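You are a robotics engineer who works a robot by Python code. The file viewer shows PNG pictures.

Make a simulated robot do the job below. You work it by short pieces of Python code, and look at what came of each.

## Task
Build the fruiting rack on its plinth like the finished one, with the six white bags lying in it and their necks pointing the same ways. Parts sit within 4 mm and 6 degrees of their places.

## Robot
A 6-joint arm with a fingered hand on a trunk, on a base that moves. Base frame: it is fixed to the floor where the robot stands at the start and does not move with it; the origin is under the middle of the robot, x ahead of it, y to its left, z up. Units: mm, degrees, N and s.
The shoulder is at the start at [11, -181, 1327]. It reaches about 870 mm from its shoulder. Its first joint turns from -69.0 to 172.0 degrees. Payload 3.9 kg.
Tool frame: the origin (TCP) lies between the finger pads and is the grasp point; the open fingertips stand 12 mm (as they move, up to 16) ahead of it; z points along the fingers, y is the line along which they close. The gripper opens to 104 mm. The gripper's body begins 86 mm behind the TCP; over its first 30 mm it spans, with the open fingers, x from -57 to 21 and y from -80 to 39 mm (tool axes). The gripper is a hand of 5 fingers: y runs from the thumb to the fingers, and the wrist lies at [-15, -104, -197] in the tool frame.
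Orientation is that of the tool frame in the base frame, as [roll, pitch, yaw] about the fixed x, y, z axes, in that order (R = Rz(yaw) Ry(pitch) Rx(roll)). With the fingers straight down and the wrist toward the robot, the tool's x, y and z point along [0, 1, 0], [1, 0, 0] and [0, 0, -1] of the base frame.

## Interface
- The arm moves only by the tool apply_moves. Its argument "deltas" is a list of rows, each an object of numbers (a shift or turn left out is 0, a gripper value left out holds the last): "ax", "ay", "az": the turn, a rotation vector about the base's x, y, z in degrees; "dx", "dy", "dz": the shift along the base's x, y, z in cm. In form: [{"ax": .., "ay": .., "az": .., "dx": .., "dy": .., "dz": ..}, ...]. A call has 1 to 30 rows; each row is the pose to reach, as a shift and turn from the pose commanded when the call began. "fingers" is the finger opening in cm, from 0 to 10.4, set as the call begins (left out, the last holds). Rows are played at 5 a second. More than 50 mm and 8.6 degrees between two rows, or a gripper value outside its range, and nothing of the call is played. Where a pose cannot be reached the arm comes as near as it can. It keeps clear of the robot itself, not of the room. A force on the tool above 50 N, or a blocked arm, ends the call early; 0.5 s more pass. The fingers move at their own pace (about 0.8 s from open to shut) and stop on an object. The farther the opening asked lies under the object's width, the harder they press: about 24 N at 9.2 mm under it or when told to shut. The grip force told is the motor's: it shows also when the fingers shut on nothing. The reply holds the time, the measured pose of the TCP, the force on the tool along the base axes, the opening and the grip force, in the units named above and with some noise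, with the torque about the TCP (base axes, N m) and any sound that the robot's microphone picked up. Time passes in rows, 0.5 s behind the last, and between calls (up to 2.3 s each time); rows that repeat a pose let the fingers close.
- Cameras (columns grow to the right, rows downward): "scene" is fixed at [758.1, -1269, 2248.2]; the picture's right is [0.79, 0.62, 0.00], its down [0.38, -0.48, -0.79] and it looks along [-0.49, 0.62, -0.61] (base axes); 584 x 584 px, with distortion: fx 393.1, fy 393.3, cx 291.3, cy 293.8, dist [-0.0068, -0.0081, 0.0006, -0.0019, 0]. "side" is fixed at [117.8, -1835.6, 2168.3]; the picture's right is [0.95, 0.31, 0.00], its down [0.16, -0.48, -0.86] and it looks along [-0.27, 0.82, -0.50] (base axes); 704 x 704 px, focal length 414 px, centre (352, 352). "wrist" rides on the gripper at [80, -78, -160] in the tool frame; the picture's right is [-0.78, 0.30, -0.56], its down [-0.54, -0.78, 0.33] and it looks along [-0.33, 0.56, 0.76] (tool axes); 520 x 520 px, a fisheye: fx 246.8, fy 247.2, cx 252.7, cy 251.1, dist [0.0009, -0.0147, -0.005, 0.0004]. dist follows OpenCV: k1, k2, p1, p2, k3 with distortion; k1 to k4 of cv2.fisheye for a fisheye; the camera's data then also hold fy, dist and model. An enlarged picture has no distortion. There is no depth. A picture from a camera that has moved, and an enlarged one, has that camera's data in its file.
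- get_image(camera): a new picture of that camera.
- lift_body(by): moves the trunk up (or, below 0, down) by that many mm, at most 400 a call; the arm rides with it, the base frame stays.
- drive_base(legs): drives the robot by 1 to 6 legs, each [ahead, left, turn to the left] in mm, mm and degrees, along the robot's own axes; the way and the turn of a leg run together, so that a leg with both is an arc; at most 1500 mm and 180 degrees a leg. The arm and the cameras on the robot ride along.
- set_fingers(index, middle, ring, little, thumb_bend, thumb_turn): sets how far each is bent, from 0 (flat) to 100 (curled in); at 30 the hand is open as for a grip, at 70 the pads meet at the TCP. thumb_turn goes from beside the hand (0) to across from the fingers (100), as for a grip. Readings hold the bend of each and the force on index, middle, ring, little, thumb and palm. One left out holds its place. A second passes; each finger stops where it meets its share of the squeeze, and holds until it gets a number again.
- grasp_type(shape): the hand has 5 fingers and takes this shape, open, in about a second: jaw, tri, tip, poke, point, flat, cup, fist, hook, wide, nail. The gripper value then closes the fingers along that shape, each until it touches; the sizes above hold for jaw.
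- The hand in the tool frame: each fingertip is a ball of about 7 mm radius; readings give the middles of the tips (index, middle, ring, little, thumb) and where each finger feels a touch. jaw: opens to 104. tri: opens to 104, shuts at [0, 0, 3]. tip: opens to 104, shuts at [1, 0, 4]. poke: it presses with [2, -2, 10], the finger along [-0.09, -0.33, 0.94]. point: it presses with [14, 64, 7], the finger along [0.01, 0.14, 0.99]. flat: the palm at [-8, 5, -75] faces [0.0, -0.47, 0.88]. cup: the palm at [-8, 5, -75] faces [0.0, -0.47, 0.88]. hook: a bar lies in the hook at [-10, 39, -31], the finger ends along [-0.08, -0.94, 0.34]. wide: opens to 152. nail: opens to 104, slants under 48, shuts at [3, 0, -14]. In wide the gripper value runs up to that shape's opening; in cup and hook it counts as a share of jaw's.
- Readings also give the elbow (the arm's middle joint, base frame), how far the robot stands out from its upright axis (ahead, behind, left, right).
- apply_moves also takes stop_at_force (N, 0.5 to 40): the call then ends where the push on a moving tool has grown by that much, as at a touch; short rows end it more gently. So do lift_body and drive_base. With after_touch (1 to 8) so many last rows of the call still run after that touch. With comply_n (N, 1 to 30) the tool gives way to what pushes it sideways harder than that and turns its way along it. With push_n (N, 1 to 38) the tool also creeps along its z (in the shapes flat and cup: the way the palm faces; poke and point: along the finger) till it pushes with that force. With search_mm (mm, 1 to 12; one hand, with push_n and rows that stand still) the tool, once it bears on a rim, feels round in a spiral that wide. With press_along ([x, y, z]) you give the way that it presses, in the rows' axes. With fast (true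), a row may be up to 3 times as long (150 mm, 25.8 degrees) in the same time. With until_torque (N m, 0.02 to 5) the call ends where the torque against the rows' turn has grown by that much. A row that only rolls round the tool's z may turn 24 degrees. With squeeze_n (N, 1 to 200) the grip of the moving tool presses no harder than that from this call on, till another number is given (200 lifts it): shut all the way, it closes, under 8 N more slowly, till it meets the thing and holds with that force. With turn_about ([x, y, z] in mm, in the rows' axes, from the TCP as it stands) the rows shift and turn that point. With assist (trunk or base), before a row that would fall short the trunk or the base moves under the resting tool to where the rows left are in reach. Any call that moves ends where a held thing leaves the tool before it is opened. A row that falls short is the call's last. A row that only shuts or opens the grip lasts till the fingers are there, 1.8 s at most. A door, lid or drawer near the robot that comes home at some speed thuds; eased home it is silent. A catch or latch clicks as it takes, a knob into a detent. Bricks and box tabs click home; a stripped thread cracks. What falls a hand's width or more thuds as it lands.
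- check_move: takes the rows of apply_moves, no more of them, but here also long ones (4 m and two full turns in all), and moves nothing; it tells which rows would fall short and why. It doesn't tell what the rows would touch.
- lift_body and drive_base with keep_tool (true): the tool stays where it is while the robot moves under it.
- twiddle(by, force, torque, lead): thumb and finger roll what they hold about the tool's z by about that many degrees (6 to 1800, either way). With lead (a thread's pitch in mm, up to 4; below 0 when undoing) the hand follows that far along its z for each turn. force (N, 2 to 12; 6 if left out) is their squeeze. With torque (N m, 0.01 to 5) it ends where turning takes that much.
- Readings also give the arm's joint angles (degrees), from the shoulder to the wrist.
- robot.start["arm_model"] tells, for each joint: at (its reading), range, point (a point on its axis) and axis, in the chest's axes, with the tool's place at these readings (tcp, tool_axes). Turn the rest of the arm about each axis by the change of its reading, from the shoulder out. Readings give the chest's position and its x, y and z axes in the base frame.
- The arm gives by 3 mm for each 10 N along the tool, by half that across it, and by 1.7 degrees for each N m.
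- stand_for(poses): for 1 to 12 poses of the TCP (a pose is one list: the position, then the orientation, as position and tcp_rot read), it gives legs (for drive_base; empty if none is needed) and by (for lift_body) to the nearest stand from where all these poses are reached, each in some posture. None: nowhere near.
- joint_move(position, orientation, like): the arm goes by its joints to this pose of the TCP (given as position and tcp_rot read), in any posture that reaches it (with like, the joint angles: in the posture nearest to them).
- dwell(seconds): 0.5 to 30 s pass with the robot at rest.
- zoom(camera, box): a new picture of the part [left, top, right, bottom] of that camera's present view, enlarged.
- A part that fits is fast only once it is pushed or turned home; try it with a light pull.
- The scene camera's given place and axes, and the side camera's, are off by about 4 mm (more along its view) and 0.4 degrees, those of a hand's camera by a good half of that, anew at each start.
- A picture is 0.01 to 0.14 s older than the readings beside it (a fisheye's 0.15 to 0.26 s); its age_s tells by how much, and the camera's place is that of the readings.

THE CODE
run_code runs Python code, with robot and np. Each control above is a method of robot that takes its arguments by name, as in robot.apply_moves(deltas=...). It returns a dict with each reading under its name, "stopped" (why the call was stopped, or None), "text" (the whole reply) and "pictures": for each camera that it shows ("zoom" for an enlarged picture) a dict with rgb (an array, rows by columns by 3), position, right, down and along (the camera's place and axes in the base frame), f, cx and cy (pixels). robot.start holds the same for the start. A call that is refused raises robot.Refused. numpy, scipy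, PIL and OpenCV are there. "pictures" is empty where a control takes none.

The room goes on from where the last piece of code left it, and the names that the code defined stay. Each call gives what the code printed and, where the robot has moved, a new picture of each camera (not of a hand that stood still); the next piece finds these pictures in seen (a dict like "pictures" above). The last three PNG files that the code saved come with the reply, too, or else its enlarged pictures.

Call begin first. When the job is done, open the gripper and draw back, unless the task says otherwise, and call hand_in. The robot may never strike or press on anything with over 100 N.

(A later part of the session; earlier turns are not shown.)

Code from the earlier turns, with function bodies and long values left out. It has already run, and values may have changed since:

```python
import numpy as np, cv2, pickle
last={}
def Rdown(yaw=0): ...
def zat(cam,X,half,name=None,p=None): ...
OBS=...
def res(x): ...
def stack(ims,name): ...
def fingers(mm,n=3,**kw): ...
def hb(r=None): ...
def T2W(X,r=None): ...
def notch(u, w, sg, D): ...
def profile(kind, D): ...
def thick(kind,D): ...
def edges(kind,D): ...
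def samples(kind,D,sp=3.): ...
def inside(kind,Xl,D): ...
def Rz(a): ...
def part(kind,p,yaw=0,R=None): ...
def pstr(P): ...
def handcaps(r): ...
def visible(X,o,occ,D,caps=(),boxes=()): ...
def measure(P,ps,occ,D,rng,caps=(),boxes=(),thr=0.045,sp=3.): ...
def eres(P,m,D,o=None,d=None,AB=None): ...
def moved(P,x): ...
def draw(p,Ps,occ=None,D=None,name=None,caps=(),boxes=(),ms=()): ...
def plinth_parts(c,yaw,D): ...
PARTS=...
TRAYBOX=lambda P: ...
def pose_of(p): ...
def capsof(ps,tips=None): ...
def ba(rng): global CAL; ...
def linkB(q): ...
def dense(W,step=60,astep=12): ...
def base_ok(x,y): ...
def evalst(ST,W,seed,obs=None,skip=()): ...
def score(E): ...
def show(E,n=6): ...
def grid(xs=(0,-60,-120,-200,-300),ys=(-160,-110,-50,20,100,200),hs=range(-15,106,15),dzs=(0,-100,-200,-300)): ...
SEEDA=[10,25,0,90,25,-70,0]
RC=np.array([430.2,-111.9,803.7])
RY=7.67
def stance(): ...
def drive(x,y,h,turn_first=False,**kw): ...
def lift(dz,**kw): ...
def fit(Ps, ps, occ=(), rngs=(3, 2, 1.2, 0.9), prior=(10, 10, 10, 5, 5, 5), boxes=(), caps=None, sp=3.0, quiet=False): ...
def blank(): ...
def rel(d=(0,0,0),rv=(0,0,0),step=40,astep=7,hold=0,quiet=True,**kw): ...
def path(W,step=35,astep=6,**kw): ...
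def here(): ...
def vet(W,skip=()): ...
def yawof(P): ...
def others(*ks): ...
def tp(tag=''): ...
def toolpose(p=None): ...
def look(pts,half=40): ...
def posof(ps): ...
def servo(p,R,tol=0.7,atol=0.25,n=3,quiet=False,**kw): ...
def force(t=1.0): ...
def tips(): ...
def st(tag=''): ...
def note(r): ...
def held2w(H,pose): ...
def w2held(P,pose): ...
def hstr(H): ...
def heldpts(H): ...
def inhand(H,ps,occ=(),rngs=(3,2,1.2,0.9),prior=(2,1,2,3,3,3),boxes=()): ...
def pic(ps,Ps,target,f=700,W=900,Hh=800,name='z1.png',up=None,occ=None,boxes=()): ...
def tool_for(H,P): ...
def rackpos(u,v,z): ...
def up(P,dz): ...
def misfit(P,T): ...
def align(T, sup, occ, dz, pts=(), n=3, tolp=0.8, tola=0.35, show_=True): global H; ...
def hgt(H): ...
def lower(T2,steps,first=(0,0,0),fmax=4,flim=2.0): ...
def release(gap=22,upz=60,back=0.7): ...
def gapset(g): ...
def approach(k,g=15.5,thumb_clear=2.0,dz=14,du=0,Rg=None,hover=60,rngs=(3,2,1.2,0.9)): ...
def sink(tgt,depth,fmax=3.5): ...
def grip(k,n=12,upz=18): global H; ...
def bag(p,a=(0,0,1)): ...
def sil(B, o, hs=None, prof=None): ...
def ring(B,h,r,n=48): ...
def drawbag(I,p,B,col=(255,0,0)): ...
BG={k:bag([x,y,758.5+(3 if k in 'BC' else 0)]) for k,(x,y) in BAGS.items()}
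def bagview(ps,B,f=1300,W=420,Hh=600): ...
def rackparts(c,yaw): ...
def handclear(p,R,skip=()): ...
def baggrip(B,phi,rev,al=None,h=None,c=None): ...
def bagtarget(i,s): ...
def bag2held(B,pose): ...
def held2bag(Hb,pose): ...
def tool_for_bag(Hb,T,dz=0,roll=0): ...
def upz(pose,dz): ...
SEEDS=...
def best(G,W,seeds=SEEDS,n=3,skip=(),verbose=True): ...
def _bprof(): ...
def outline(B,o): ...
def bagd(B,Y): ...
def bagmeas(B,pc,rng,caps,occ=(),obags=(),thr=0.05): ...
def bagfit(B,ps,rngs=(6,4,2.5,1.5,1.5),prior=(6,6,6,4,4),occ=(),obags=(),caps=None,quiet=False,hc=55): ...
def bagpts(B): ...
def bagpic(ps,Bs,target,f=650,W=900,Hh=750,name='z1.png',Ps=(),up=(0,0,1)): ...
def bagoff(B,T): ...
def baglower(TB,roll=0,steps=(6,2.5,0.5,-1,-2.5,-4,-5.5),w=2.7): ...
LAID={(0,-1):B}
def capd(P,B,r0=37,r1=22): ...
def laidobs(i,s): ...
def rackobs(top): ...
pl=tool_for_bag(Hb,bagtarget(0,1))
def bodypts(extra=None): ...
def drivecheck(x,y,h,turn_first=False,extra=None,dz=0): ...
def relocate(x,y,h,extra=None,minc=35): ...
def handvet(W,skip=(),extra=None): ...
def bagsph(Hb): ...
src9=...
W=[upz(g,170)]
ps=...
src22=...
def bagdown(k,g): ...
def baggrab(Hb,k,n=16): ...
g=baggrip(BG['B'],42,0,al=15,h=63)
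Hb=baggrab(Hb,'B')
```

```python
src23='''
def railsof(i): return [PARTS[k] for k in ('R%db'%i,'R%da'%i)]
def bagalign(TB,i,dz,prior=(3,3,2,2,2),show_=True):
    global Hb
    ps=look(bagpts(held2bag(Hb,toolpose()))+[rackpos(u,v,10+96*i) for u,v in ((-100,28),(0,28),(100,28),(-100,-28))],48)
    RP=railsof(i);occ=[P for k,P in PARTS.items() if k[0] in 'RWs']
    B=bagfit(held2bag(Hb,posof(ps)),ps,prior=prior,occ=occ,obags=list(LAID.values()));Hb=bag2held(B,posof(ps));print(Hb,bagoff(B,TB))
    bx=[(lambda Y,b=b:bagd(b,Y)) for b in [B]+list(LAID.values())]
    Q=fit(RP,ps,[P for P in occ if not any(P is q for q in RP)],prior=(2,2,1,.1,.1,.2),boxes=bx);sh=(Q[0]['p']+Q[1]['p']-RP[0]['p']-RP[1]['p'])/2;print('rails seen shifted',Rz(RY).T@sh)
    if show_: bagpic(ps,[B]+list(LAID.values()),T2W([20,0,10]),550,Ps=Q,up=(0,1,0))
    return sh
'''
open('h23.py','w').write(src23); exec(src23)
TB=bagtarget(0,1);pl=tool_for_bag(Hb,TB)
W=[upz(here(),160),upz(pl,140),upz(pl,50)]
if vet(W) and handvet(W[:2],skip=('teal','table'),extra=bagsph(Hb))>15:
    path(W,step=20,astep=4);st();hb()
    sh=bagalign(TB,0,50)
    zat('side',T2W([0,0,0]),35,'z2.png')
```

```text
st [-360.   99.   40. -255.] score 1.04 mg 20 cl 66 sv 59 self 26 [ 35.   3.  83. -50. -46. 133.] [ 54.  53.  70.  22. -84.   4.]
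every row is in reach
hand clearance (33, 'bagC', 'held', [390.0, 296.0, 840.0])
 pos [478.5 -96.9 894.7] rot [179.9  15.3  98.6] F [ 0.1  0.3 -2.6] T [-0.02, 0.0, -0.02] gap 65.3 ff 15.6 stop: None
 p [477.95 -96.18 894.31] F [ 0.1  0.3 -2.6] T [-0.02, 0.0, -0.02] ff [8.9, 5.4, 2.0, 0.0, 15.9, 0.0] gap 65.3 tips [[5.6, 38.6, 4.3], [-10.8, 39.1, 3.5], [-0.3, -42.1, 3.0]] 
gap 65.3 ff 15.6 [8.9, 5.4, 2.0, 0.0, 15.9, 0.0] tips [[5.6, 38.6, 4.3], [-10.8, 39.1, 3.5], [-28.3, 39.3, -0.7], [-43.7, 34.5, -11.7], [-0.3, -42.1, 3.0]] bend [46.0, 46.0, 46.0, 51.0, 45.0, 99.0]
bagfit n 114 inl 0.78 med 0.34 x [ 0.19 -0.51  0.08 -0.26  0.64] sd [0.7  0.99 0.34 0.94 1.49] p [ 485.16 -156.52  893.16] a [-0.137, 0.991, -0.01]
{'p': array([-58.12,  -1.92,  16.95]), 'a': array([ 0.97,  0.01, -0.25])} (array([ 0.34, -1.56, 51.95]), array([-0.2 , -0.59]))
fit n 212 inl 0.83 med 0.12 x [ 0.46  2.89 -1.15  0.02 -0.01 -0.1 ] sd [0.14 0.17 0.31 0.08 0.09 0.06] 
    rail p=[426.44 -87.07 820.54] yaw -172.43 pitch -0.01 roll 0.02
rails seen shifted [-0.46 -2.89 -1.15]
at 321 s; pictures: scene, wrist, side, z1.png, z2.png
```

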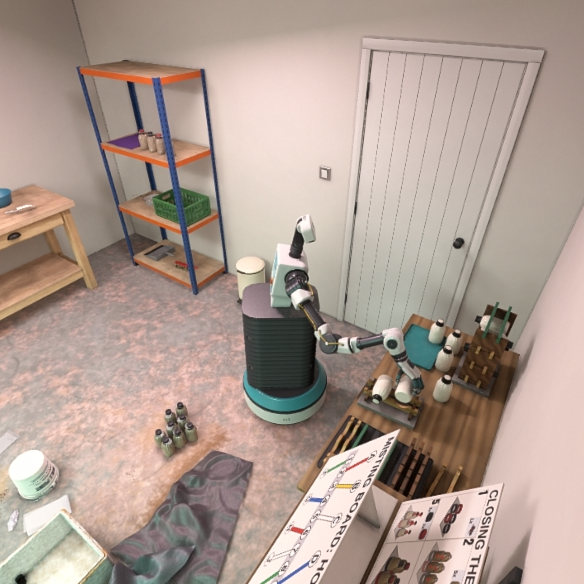

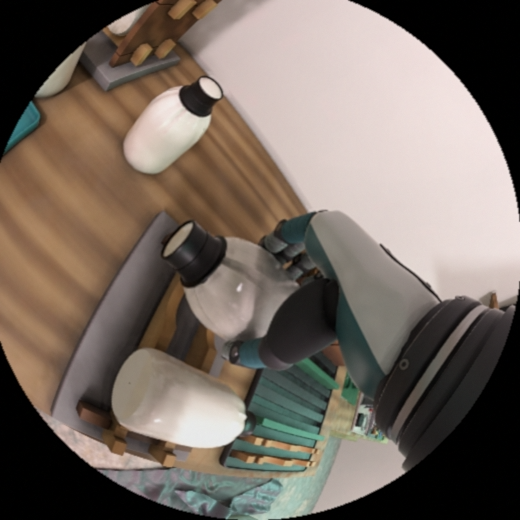

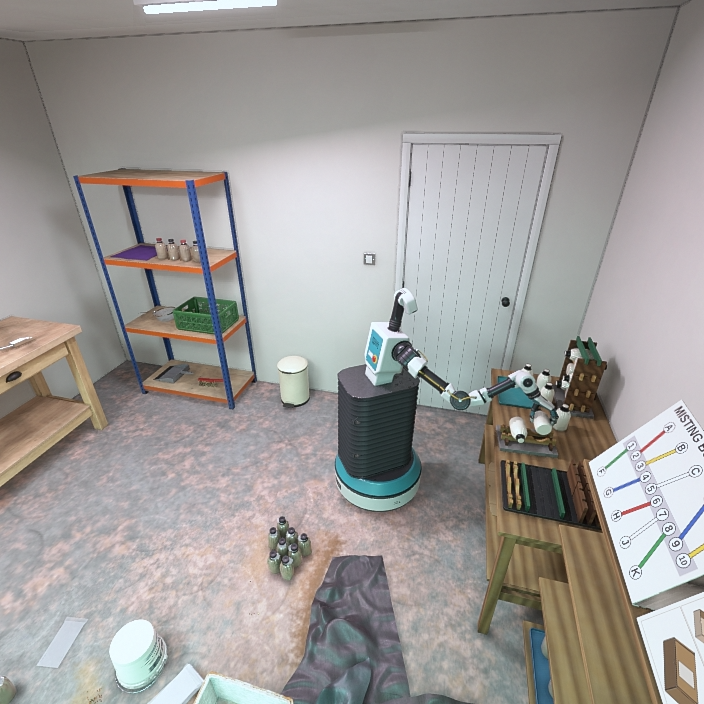

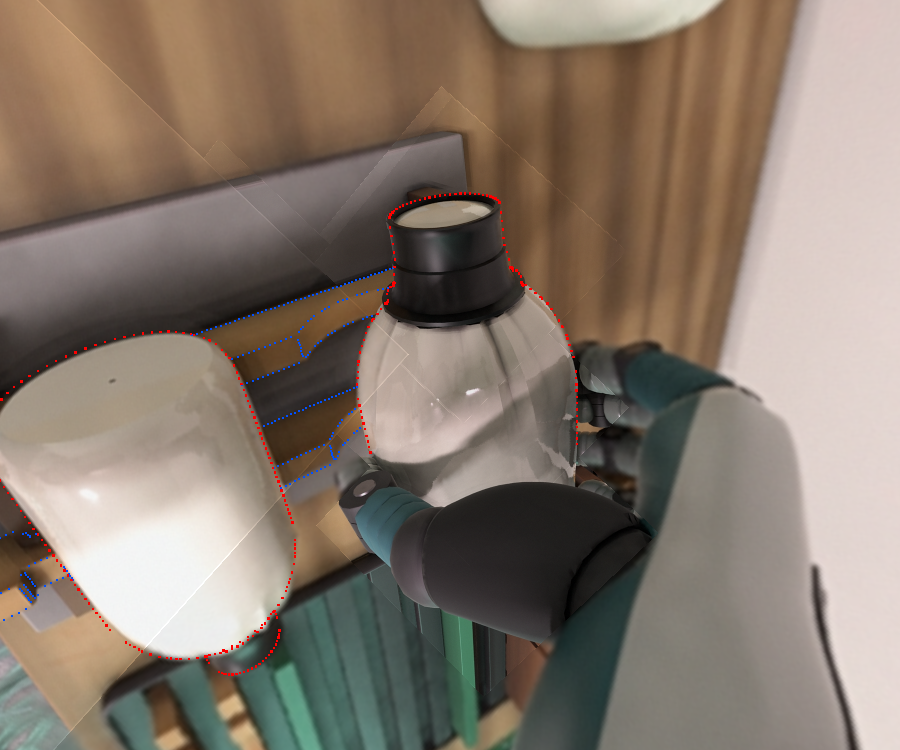

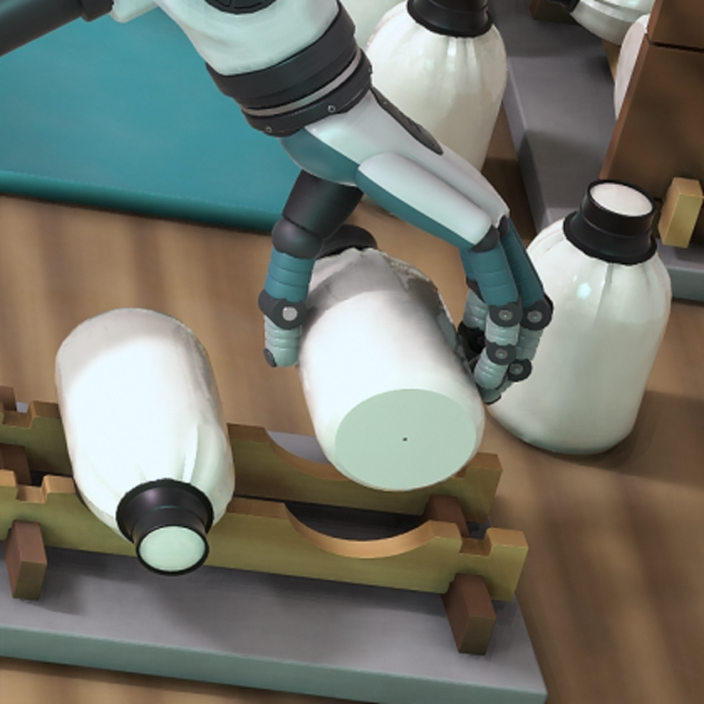

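```python
TB2=dict(TB,p=TB['p']+[sh[0],sh[1],0]);servo(*tool_for_bag(Hb,TB2,35),n=1)
rel(tool_for_bag(Hb,TB2,14)[0]-toolpose()[0],step=3,hold=2,stop_at_force=4);st()
sh=bagalign(TB2,0,14,prior=(2,2,2,1.5,1.5))
zat('side',T2W([0,0,0]),30,'z2.png');
```

```text
servo 1 at [476.7  -96.98 877.45] err [ 0.65 -0.85 -0.14] [-0.07 -0.02  0.23] F [0.3, -0.2, -2.8]
 p [476.72 -97.65 854.49] F [ 0.13 -0.25 -2.73] T [-0.02, 0.01, -0.02] ff [8.6, 5.5, 2.5, 0.0, 15.9, 0.0] gap 65.3 tips [[5.6, 38.6, 4.3], [-10.6, 38.9, 3.1], [-0.3, -42.1, 3.0]] 
bagfit n 120 inl 0.79 med 0.35 x [-0.69 -0.68  0.17  0.44 -0.32] sd [0.61 0.89 0.31 0.78 1.18] p [ 482.48 -157.86  853.24] a [-0.122, 0.992, 0.008]
{'p': array([-58.04,  -3.03,  16.54]), 'a': array([ 0.97,  0.02, -0.26])} (array([-1.31,  0.36, 12.92]), array([0.63, 0.43]))
fit n 193 inl 0.78 med 0.22 x [ 0.47  0.76 -0.23  0.02  0.01 -0.08] sd [0.1  0.1  0.14 0.08 0.08 0.06] 
    rail p=[426.13 -84.96 821.46] yaw -172.41 pitch 0.01 roll 0.02
rails seen shifted [-0.47 -0.76 -0.23]
at 324 s; pictures: scene, wrist, side, z1.png, z2.png
```

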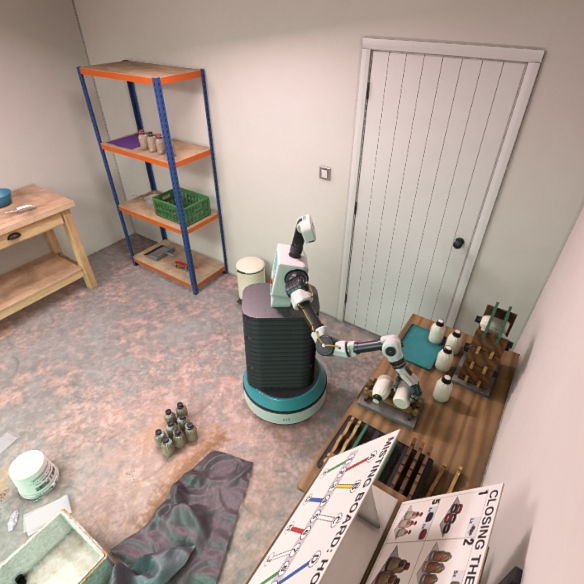

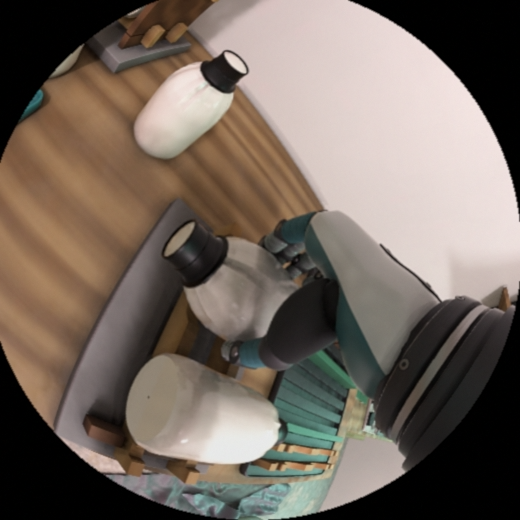

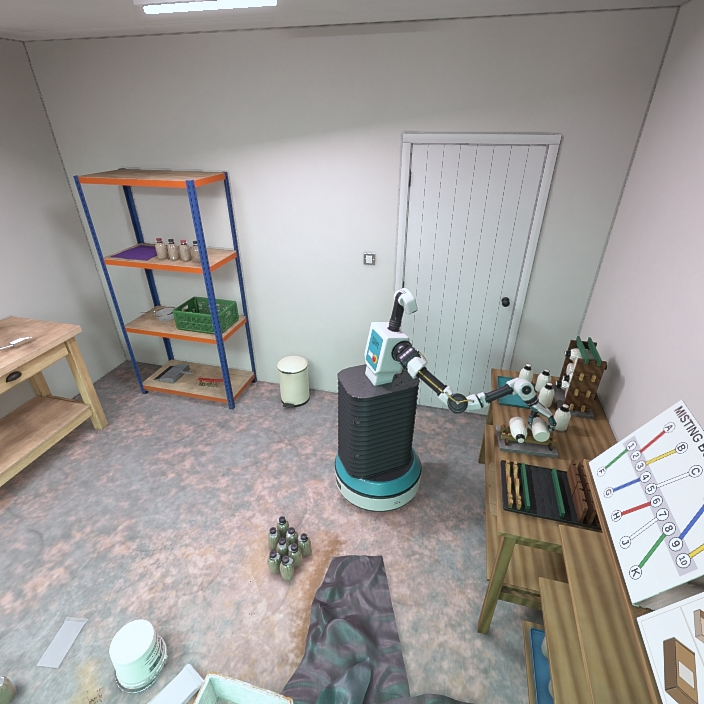

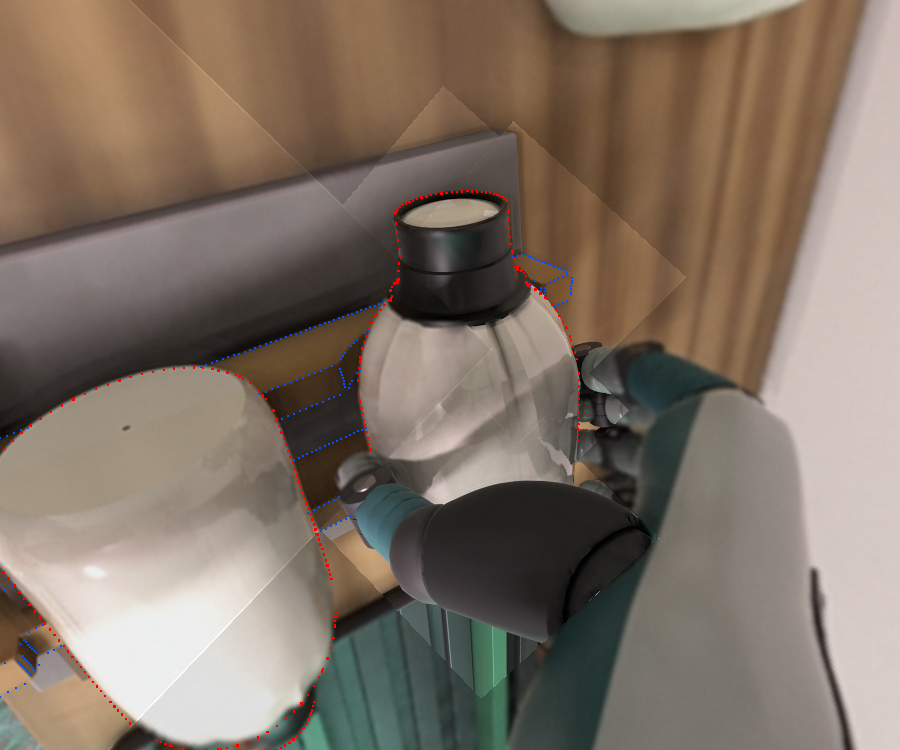

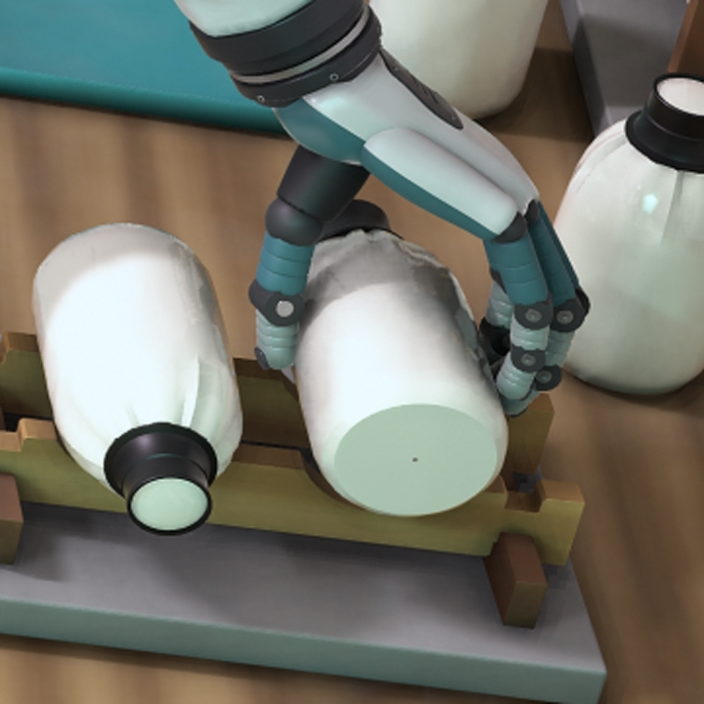

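```python
TB2=dict(TB,p=TB['p']+[sh[0],sh[1],0])
rel(tool_for_bag(Hb,TB2,10)[0]-toolpose()[0],step=1.5,hold=3,stop_at_force=4)
sh=bagalign(TB2,0,10,prior=(2,2,2,1.5,1.5),show_=False);TB2=dict(TB,p=TB['p']+[sh[0],sh[1],0])
baglower(TB2,steps=(6,3.5,1.5,0,-1.5,-3))
sh=bagalign(TB2,0,0,prior=(2,2,2,1.5,1.5))
```

```text
bagfit n 123 inl 0.81 med 0.31 x [-0.13  0.05  0.06  0.8  -0.39] sd [0.6  0.86 0.31 0.79 1.14] p [ 482.99 -156.75  849.8 ] a [-0.108, 0.994, 0.015]
{'p': array([-57.85,  -3.92,  16.93]), 'a': array([ 0.96,  0.04, -0.27])} (array([ 0.07, -0.75,  9.84]), array([1.45, 0.85]))
fit n 179 inl 0.79 med 0.20 x [-0.27  1.48 -0.49  0.01  0.01 -0.09] sd [0.11 0.11 0.14 0.08 0.08 0.06] 
    rail p=[426.97 -85.58 821.2 ] yaw -172.42 pitch 0.01 roll 0.01
rails seen shifted [ 0.27 -1.48 -0.49]
off [-1.65  0.94  6.77] [1.47 0.78] F [-0.08 -0.02 -2.86] T [0.01, 0.02, 0.02] 
off [-0.66  0.46  3.09] [1.54 0.84] F [-0.83  0.18 -2.05] T [-0.03, -0.04, -0.02] 
off [-0.7   0.54  2.09] [1.51 0.76] F [-0.64  0.48 -1.22] T [-0.02, -0.02, -0.03] 
off [-0.8   0.74  2.77] [1.61 0.71] F [-1.41  0.26  2.9 ] T [-0.03, 0.04, -0.05] 
bagfit n 120 inl 0.80 med 0.29 x [-0.19 -0.1   0.11 -0.8   0.43] sd [0.54 0.86 0.29 0.75 1.14] p [ 483.23 -155.83  843.38] a [-0.119, 0.993, 0.005]
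{'p': array([-57.89,  -3.34,  16.41]), 'a': array([ 0.97,  0.02, -0.26])} (array([-0.87,  0.86,  2.94]), array([0.82, 0.29]))
fit n 180 inl 0.82 med 0.17 x [ 0.53  0.51  1.4   0.05  0.02 -0.13] sd [0.11 0.09 0.12 0.08 0.08 0.06] 
    rail p=[426.07 -84.72 823.08] yaw -172.46 pitch 0.02 roll 0.05
rails seen shifted [-0.53 -0.51  1.4 ]
at 334 s; pictures: scene, wrist, side, z1.png
```

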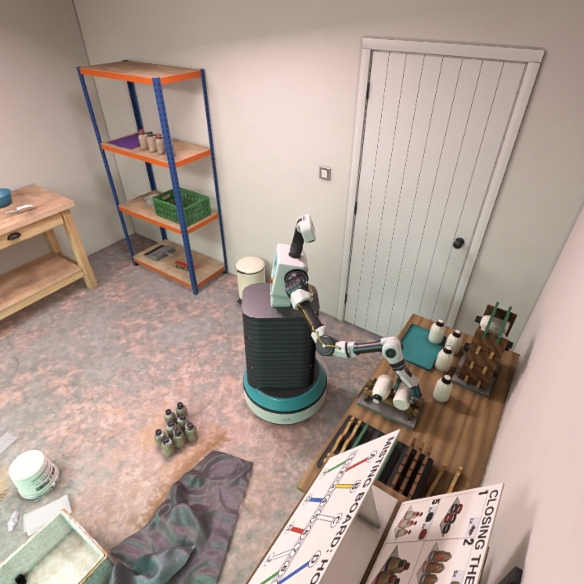

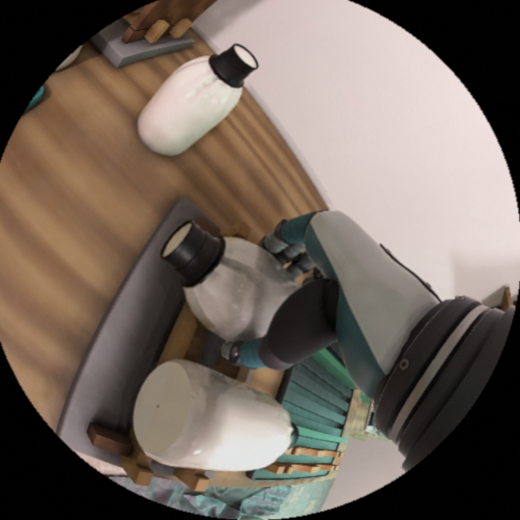

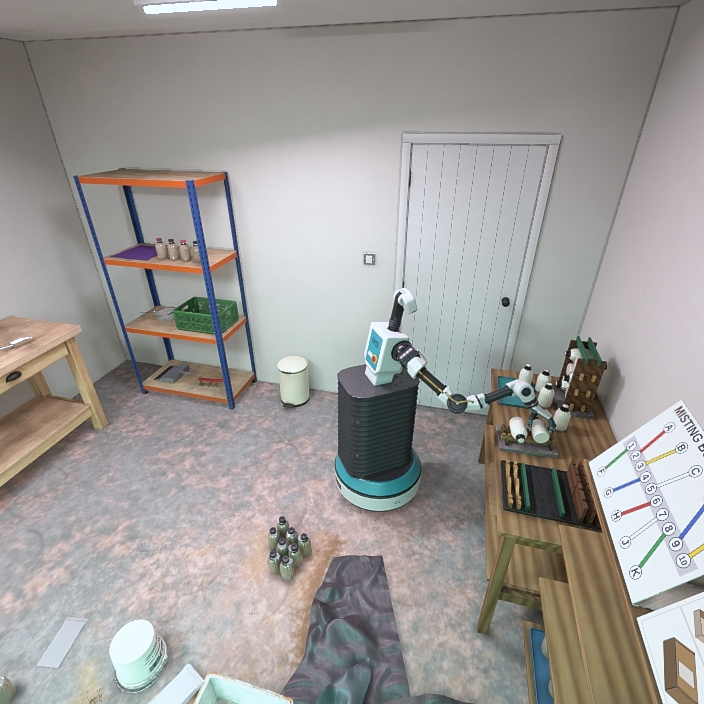

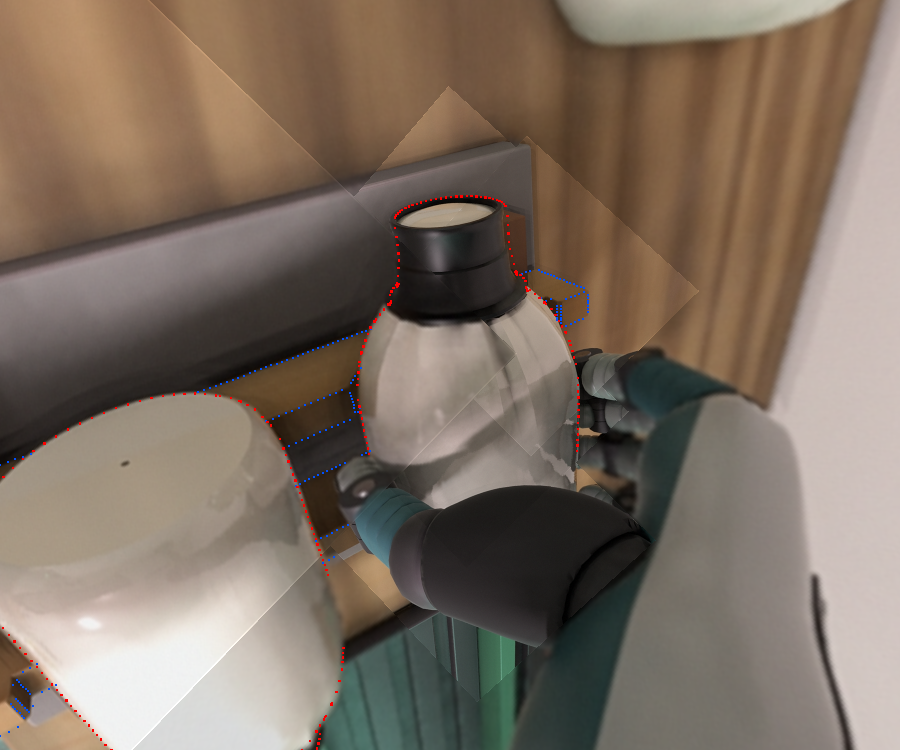

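```python
src24='''
def bagrelease(TB,key,gap=81,upz_=95):
    fingers(0,4,squeeze_n=4);fingers(gap,7);st();hb()
    r=rel((0,0,12),step=2,hold=3,stop_at_force=3);st()
    if r['stopped']: raise RuntimeError('touch')
    rel((0,0,28),step=4,stop_at_force=3);rel((0,0,upz_-40),step=12)
    LAID[key]=TB;laidobs(*key);bagcheck(key[0])
def bagcheck(i,name='z1.png'):
    ks=[k for k in LAID if k[0]==i]
    ps=look(sum([bagpts(LAID[k]) for k in ks],[])+[rackpos(u,v,10+96*i) for u,v in ((-100,28),(0,28),(100,28),(-100,-28))],45)
    RP=railsof(i);occ=[P for k,P in PARTS.items() if k[0] in 'RWs']
    bx=[(lambda Y,b=b:bagd(b,Y)) for b in LAID.values()]
    Q=fit(RP,ps,[P for P in occ if not any(P is q for q in RP)],prior=(2,2,1,.1,.1,.2),boxes=bx);sh=(Q[0]['p']+Q[1]['p']-RP[0]['p']-RP[1]['p'])/2;Bs=[]
    for k in ks:
        T=bagtarget(*k);T=dict(T,p=T['p']+sh+[0,0,1.5]);B=bagfit(T,ps,prior=(1.5,1,5,.7,.7),occ=occ,obags=[LAID[j] for j in LAID if j!=k]);Bs.append(B);print(k,'off its place',*bagoff(B,T))
        LAID[k]=dict(B,p=B['p']-sh)
    bagpic(ps,Bs,rackpos(0,0,30+96*i),750,Ps=Q,up=(0,1,0),name=name)
'''
open('h24.py','w').write(src24); exec(src24)
bagrelease(TB,(0,1))
zat('side',rackpos(0,0,30),35,'z2.png');
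```

```text
p [479.51 -96.73 844.43] F [-0.32 -0.1  -0.21] T [0.0, 0.01, -0.01] ff [0.0, 0.0, 0.1, 0.1, 0.0, 0.0] gap 79.1 tips [[6.2, 48.0, 4.0], [-11.0, 47.3, 2.2], [-0.1, -48.8, 2.6]] 
gap 79.1 ff 0.1 [0.0, 0.0, 0.1, 0.1, 0.0, 0.0] tips [[6.2, 48.0, 4.0], [-11.0, 47.3, 2.2], [-27.9, 48.6, 0.0], [-43.3, 49.0, -15.1], [-0.1, -48.8, 2.6]] bend [39.0, 39.0, 39.0, 39.0, 40.0, 99.0]
 p [478.7  -97.36 852.16] F [-0.06 -0.32  0.3 ] T [0.0, -0.02, -0.01] ff [0.0, 0.1, 0.0, 0.1, 0.1, 0.0] gap 79.1 tips [[6.2, 48.0, 4.0], [-11.0, 47.3, 2.2], [-0.1, -48.8, 2.6]] 
fit n 260 inl 0.76 med 0.15 x [ 0.22  1.53 -0.01 -0.01  0.07 -0.03] sd [0.08 0.07 0.13 0.08 0.08 0.05] 
    rail p=[426.46 -85.69 821.69] yaw -172.36 pitch 0.07 roll -0.01
bagfit n 181 inl 0.92 med 0.11 x [ 0.5  -0.43 -0.67 -0.44 -0.16] sd [0.12 0.46 0.26 0.19 0.44] p [374.94 -69.76 842.47] a [0.141, -0.99, 0.003]
(0, -1) off its place [-0.53  0.67  0.42] [0.44 0.16]
bagfit n 182 inl 0.87 med 0.12 x [ 0.38 -0.3  -0.25  0.1   0.08] sd [0.19 0.46 0.21 0.25 0.58] p [ 484.73 -156.8   842.57] a [-0.132, 0.991, -0.001]
(0, 1) off its place [ 0.37 -0.25  0.31] [ 0.1  -0.08]
at 344 s; pictures: scene, wrist, side, z1.png, z2.png
```

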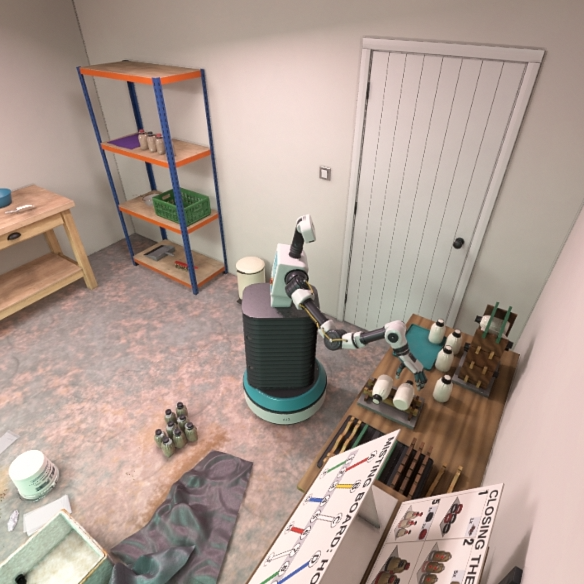

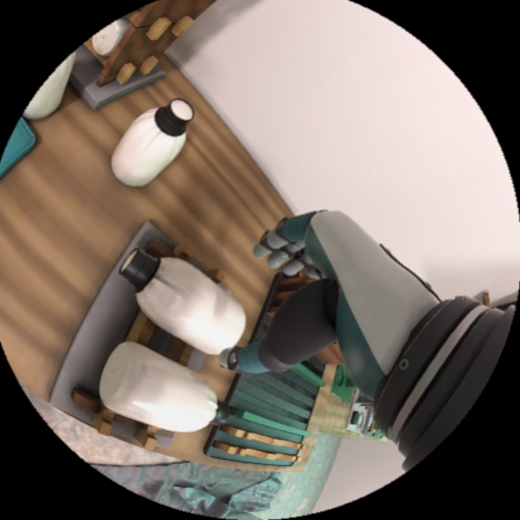

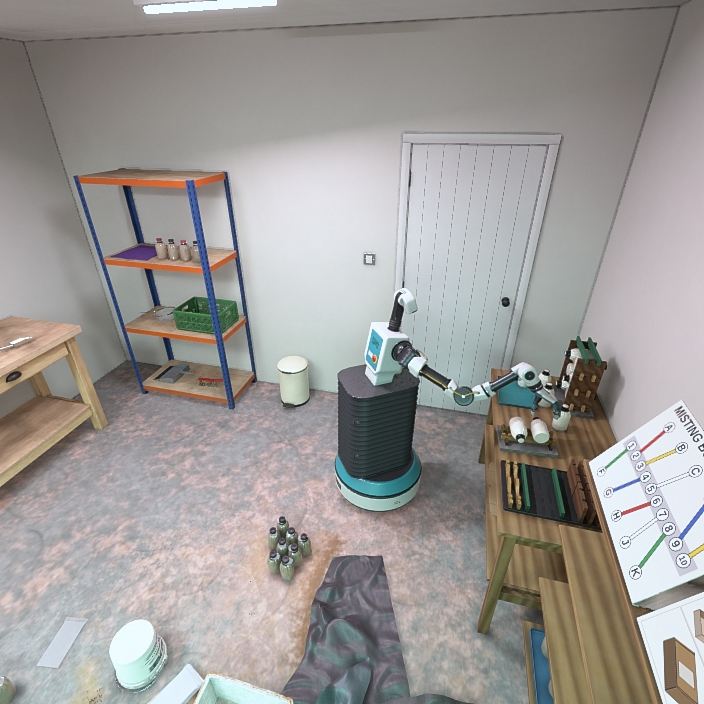

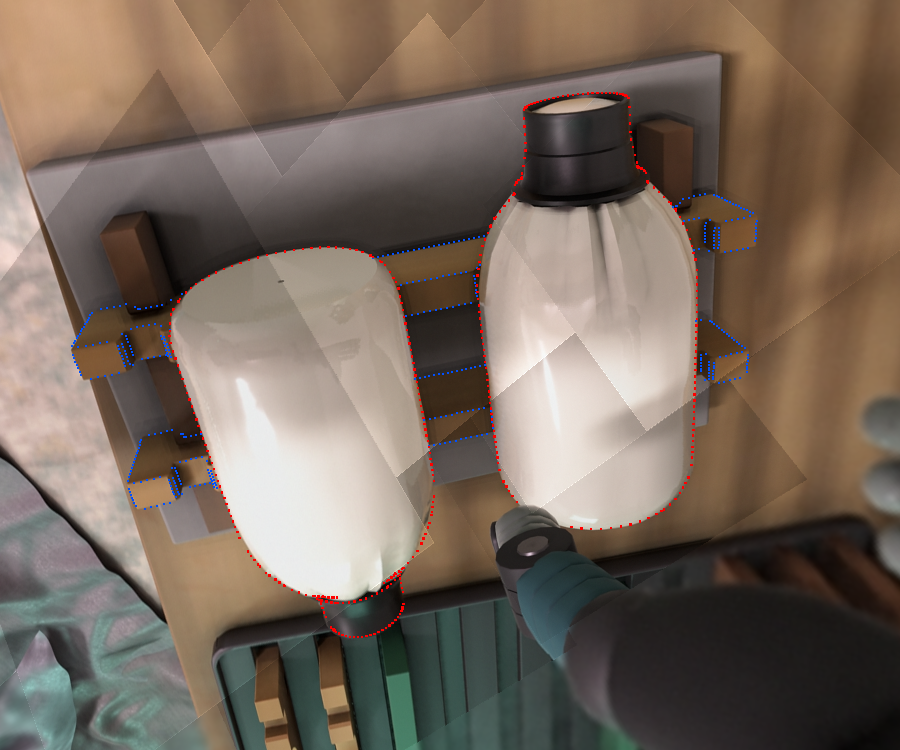

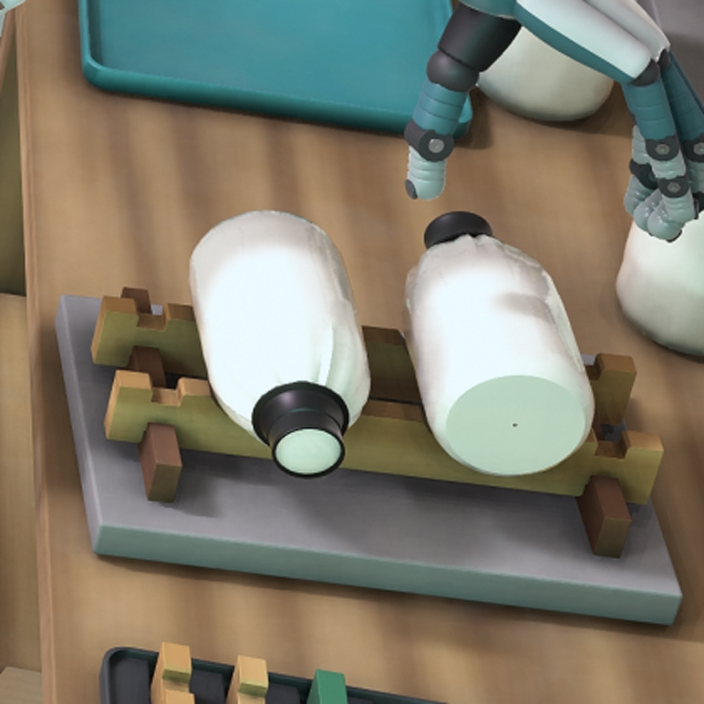

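```python
RK=rackparts(RC,RY)
def wallW(k,tk,lift_=115):
    P=PARTS[k];T=RK[tk];g=(P['p']-[0,0,5],Rdown(3.5));pl=(T['p']-[0,0,5],Rdown(RY))
    return [upz(g,40),g,upz(g,lift_),(np.r_[pl[0][:2],max(pl[0][2]+lift_,g[0][2]+lift_)],pl[1]),pl]
G=grid(xs=(0,-40,-80,-120,-170,-220),ys=(-165,-130,-100,-60,-20,20,80,140),hs=range(-20,71,10),dzs=(0,-70,-140,-220))
for k,tk in (('w2b','W0b'),('w2a','W0a')):
    print(k,tk);best(G,wallW(k,tk),seeds=SEEDS[:1],n=4,skip=('traywalls',))
    print(' pick only');best(G,wallW(k,tk)[:3],seeds=SEEDS[:1],n=2,skip=('traywalls',))
    print(' place only');best(G,wallW(k,tk)[3:],seeds=SEEDS[:1],n=2,skip=('traywalls',))
```

```text
w2b W0b
st [ -80. -130.   20. -140.] score 0.46 mg 8 cl 86 sv 55 self 6 [ 53.  38.  53.  29. -69.  -6.] [ 36. -12.  96. -19. -91.   9.]
st [ -80. -100.   20. -140.] score 0.38 mg 6 cl 79 sv 41 self 3 [ 55.  40.  47.  32. -67. -11.] [ 35.  -8. 100. -15. -93.   8.]
st [ -80. -100.   30.  -70.] score 0.24 mg 12 cl 110 sv 12 self -1 [ 38.  50.  42.  43. -55. -10.] [ 20.   7.  99.  -6. -84.  21.]
st [   0.  -20.   20. -140.] score 0.21 mg 5 cl 123 sv 10 self 167 [ 27.  60.  69.  56. -64.  -2.] [-42. 141. 128.  16. -38. 138.]
 pick only
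st [   0. -165.    0. -140.] score 1.84 mg 28 cl 136 sv 97 self 100 [ 53.  11.  66.  13. -78.  -7.] [ 59.  11.  69.  13. -87.  -7.]
st [   0. -100.   10. -140.] score 1.78 mg 28 cl 136 sv 89 self 131 [ 44.  33.  72.  30. -77.  -4.] [ 51.  34.  75.  30. -87.  -3.]
 place only
st [-170.   20.   30.    0.] score 2.21 mg 34 cl 123 sv 110 self 83 [ 26.  31.  89.  18. -81.  20.] [ 22.  25.  76.  13. -63.  18.]
st [-170.  -20.   30.    0.] score 2.11 mg 33 cl 123 sv 120 self 64 [ 30.  24.  87.  11. -82.  19.] [ 25.  20.  74.   7. -64.  19.]
w2a W0a
st [-80. -60.  30.   0.] score -1.26 mg 0 cl 156 sv 37 self -54 [ 31.  39.  50.  31. -51.   3.] [-19.  -1. 129. -14. -75.  21.]
st [ -80. -100.   30.    0.] score -3.75 mg 5 cl 156 sv 51 self -141 [ 31.  35.  53.  25. -53.   8.] [-15. -12. 125. -22. -74.  15.]
st [-80. -60.  20. -70.] score -3.86 mg 1 cl 156 sv 48 self -145 [ 46.  28.  49.  21. -61.  -2.] [ -5. -18. 132. -20. -88.  -2.]
 pick only
st [   0. -130.   20.    0.] score 2.14 mg 40 cl 159 sv 107 self 65 [ 24.  22.  74.  14. -63.  12.] [ 26.  25.  84.  16. -75.  14.]
st [   0. -100.   20.  -70.] score 2.10 mg 32 cl 147 sv 105 self 92 [ 24.  30.  83.  21. -72.  13.] [ 29.  33.  90.  23. -83.  14.]
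 place only
st [-220.  140.   10.    0.] score 1.85 mg 29 cl 156 sv 93 self 66 [ 15.  30. 110.  26. -86.  12.] [  9.  23.  97.  20. -69.   6.]
st [-170.  140.   10.    0.] score 1.33 mg 22 cl 156 sv 66 self 75 [  4.  38. 122.  30. -84.  21.] [ -1.  26. 108.  21. -69.  11.]
at 344 s; pictures: none, as the robot has not moved
```

```python
src25='''
def homepose(z=1060,x=480,y=-320,yaw=10):
    bx,by,h=last['robot x, y, heading'];return np.array([bx,by,0])+Rz(h)@[x,y,z],Rdown(h+yaw)
def safe(W,extra=None,skip=(),hskip=(),minc=15,**kw):
    ok=vet(W,skip);c=handvet(W,tuple(skip)+tuple(hskip),extra)
    if not ok or c<minc: raise RuntimeError('not safe')
    return path(W,**kw)
def partsph(H):
    if H['kind']=='wall': L=[(u,0,w,14) for u in (-57,-20,20,57) for w in (-8,-45,-86)]
    else: L=[(u,0,w,12) for u in np.linspace(-115,115,9) for w in (-8,-26)]
    L=np.array(L,float);return np.c_[H['p']+L[:,:3]@H['R'].T,L[:,3]]
'''
open('h25.py','w').write(src25); exec(src25)
lift(-60);print(last['joint angles'])
safe([homepose()])
note(robot.grasp_type(shape='tri'));fingers(22,4)
show(evalst([[-5,-135,15,-60],[-5,-135,10,-60],[-5,-135,20,-60]],wallW('w2b','W0b',150)[:3],SEEDA,skip=('traywalls',)))
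relocate(-5,-135,15)
blank()
```

```text
lift [-374.2, 79.4, 1269.1] pos [ 479.1  -98.7 1129.4] rot [-179.9   14.3   98.3] F [ 0.3 -0.5  0.9] T [0.02, 0.02, -0.01] gap 79.1 ff 0.1 stop: None
[63.7, 43.7, 0.0, 52.9, 8.2, -83.1, -4.7]
st [-360.   99.   40.  -58.] score 0.89 mg 13 cl 304 sv 52 self 118 [ 65.  43.  48.   8. -81.  -6.] [  25.   35.  121.   41. -102.   11.]
every row is in reach
hand clearance (224, 'laid0+1', 15, [381.0, -2.0, 1104.0])
 pos [ 210.   163.6 1059.7] rot [-179.8    0.3  140. ] F [0.8 0.  0.9] T [-0.02, -0.02, 0.02] gap 79.1 ff 0.1 stop: None
st [  -5. -135.   15.  -60.] score 1.60 mg 35 cl 136 sv 80 self 113 [ 34.  32.  65.  28. -65.  -2.] [ 40.  36.  75.  30. -80.   2.]
st [  -5. -135.   20.  -60.] score 1.59 mg 38 cl 136 sv 79 self 128 [ 25.  40.  71.  34. -63.   5.] [ 31.  47.  81.  38. -77.   9.]
st [  -5. -135.   10.  -60.] score 1.42 mg 35 cl 136 sv 71 self 105 [ 41.  25.  59.  23. -65.  -7.] [ 46.  27.  69.  24. -80.  -4.]
drive clearance (171, 'laid0-1') True tool ends at [ 538.02 -318.8  1059.7 ]
drive [-9.7, -140.8, 14.4] pos [ 532.4 -327.9 1060.5] rot [-179.9    0.2  114.3] F [0.5 0.6 0.4] T [0.0, -0.03, 0.03] gap 22.7 ff 0.1 stop: None
at 359 s; pictures: scene, wrist, side, b.png
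```

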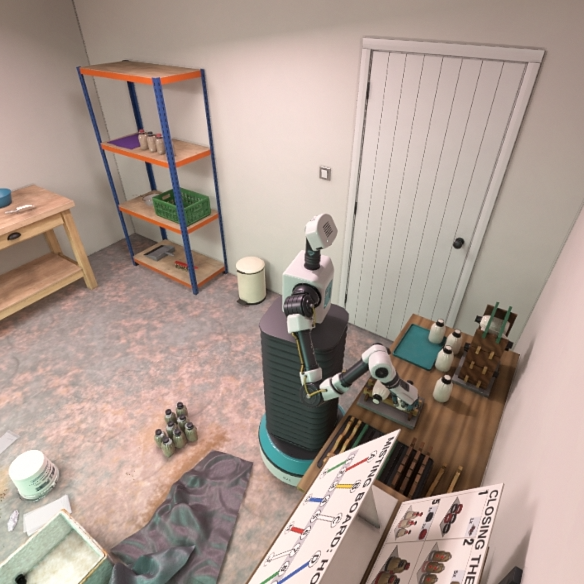

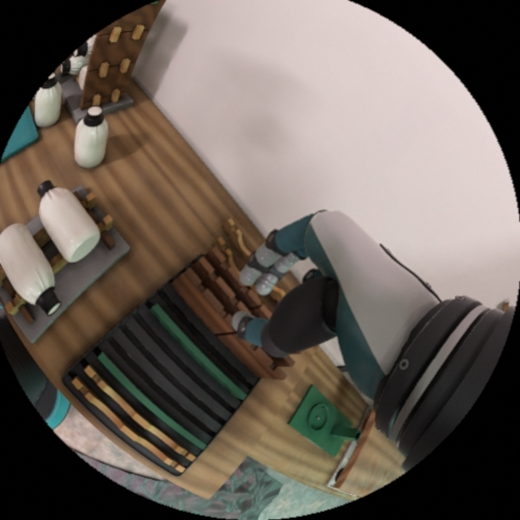

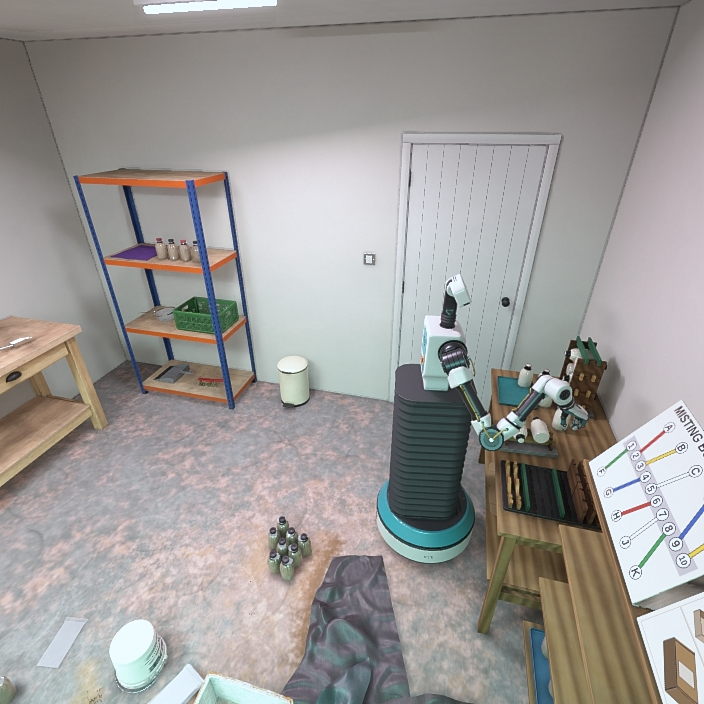

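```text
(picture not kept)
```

```python
P=PARTS['w2b'];W=[(P['p']+[0,0,90],Rdown(3.5))]
safe(W);tgt,Rg=approach('w2b');ok=sink(tgt,5.5)
```

```text
st [ -10. -141.   14.  -58.] score 0.81 mg 12 cl 136 sv 65 self 115 [  25.   34.  121.   40. -103.   11.] [ 38.  32.  69.  27. -73.  -0.]
every row is in reach
hand clearance (80, 'traywalls', 0, [681.0, -472.0, 946.0])
 pos [ 682.7 -474.1  942.8] rot [-179.6    0.    93.7] F [-0.3  0.2 -0.2] T [0.01, -0.02, 0.03] gap 22.6 ff 0.0 stop: None
 pos [ 681.1 -473.3  880.2] rot [-179.7    0.4   93.6] F [ 0.1 -0.3 -0.6] T [-0.03, 0.04, -0.01] gap 22.6 ff 0.0 stop: None
real gap 16.4 [[8.5, 15.2, 4.6], [-9.6, 15.3, 3.9], [-0.1, -15.2, 3.3]]
fit n 96 inl 0.98 med 0.05 x [ 0.4   0.44 -0.57 -0.01  0.08 -0.11] sd [0.12 0.19 0.46 0.24 0.21 0.15] 
    wall p=[ 680.75 -472.12  855.27] yaw 93.54 pitch -0.02 roll -0.11
servo 1 at [ 681.23 -472.53  868.96] err [-0.28  0.42  0.31] [-0.15  0.18 -0.02] F [0.0, -0.5, -0.5]
sink [-0.37  0.75  5.6 ] F [-0.04  0.19  0.06] [0.0, 0.1, 0.0, 0.0, 0.0, 0.0] 
sink [ 1.64  0.37 -1.21] F [ 0.16 -0.51  0.02] [0.1, 0.1, 0.1, 0.1, 0.2, 0.0] 
sink [-1.72  0.19 -4.72] F [ 0.06  0.21 -0.12] [0.1, 0.1, 0.0, 0.0, 0.0, 0.0]
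at 372 s; pictures: scene, wrist, side, z1.png
```

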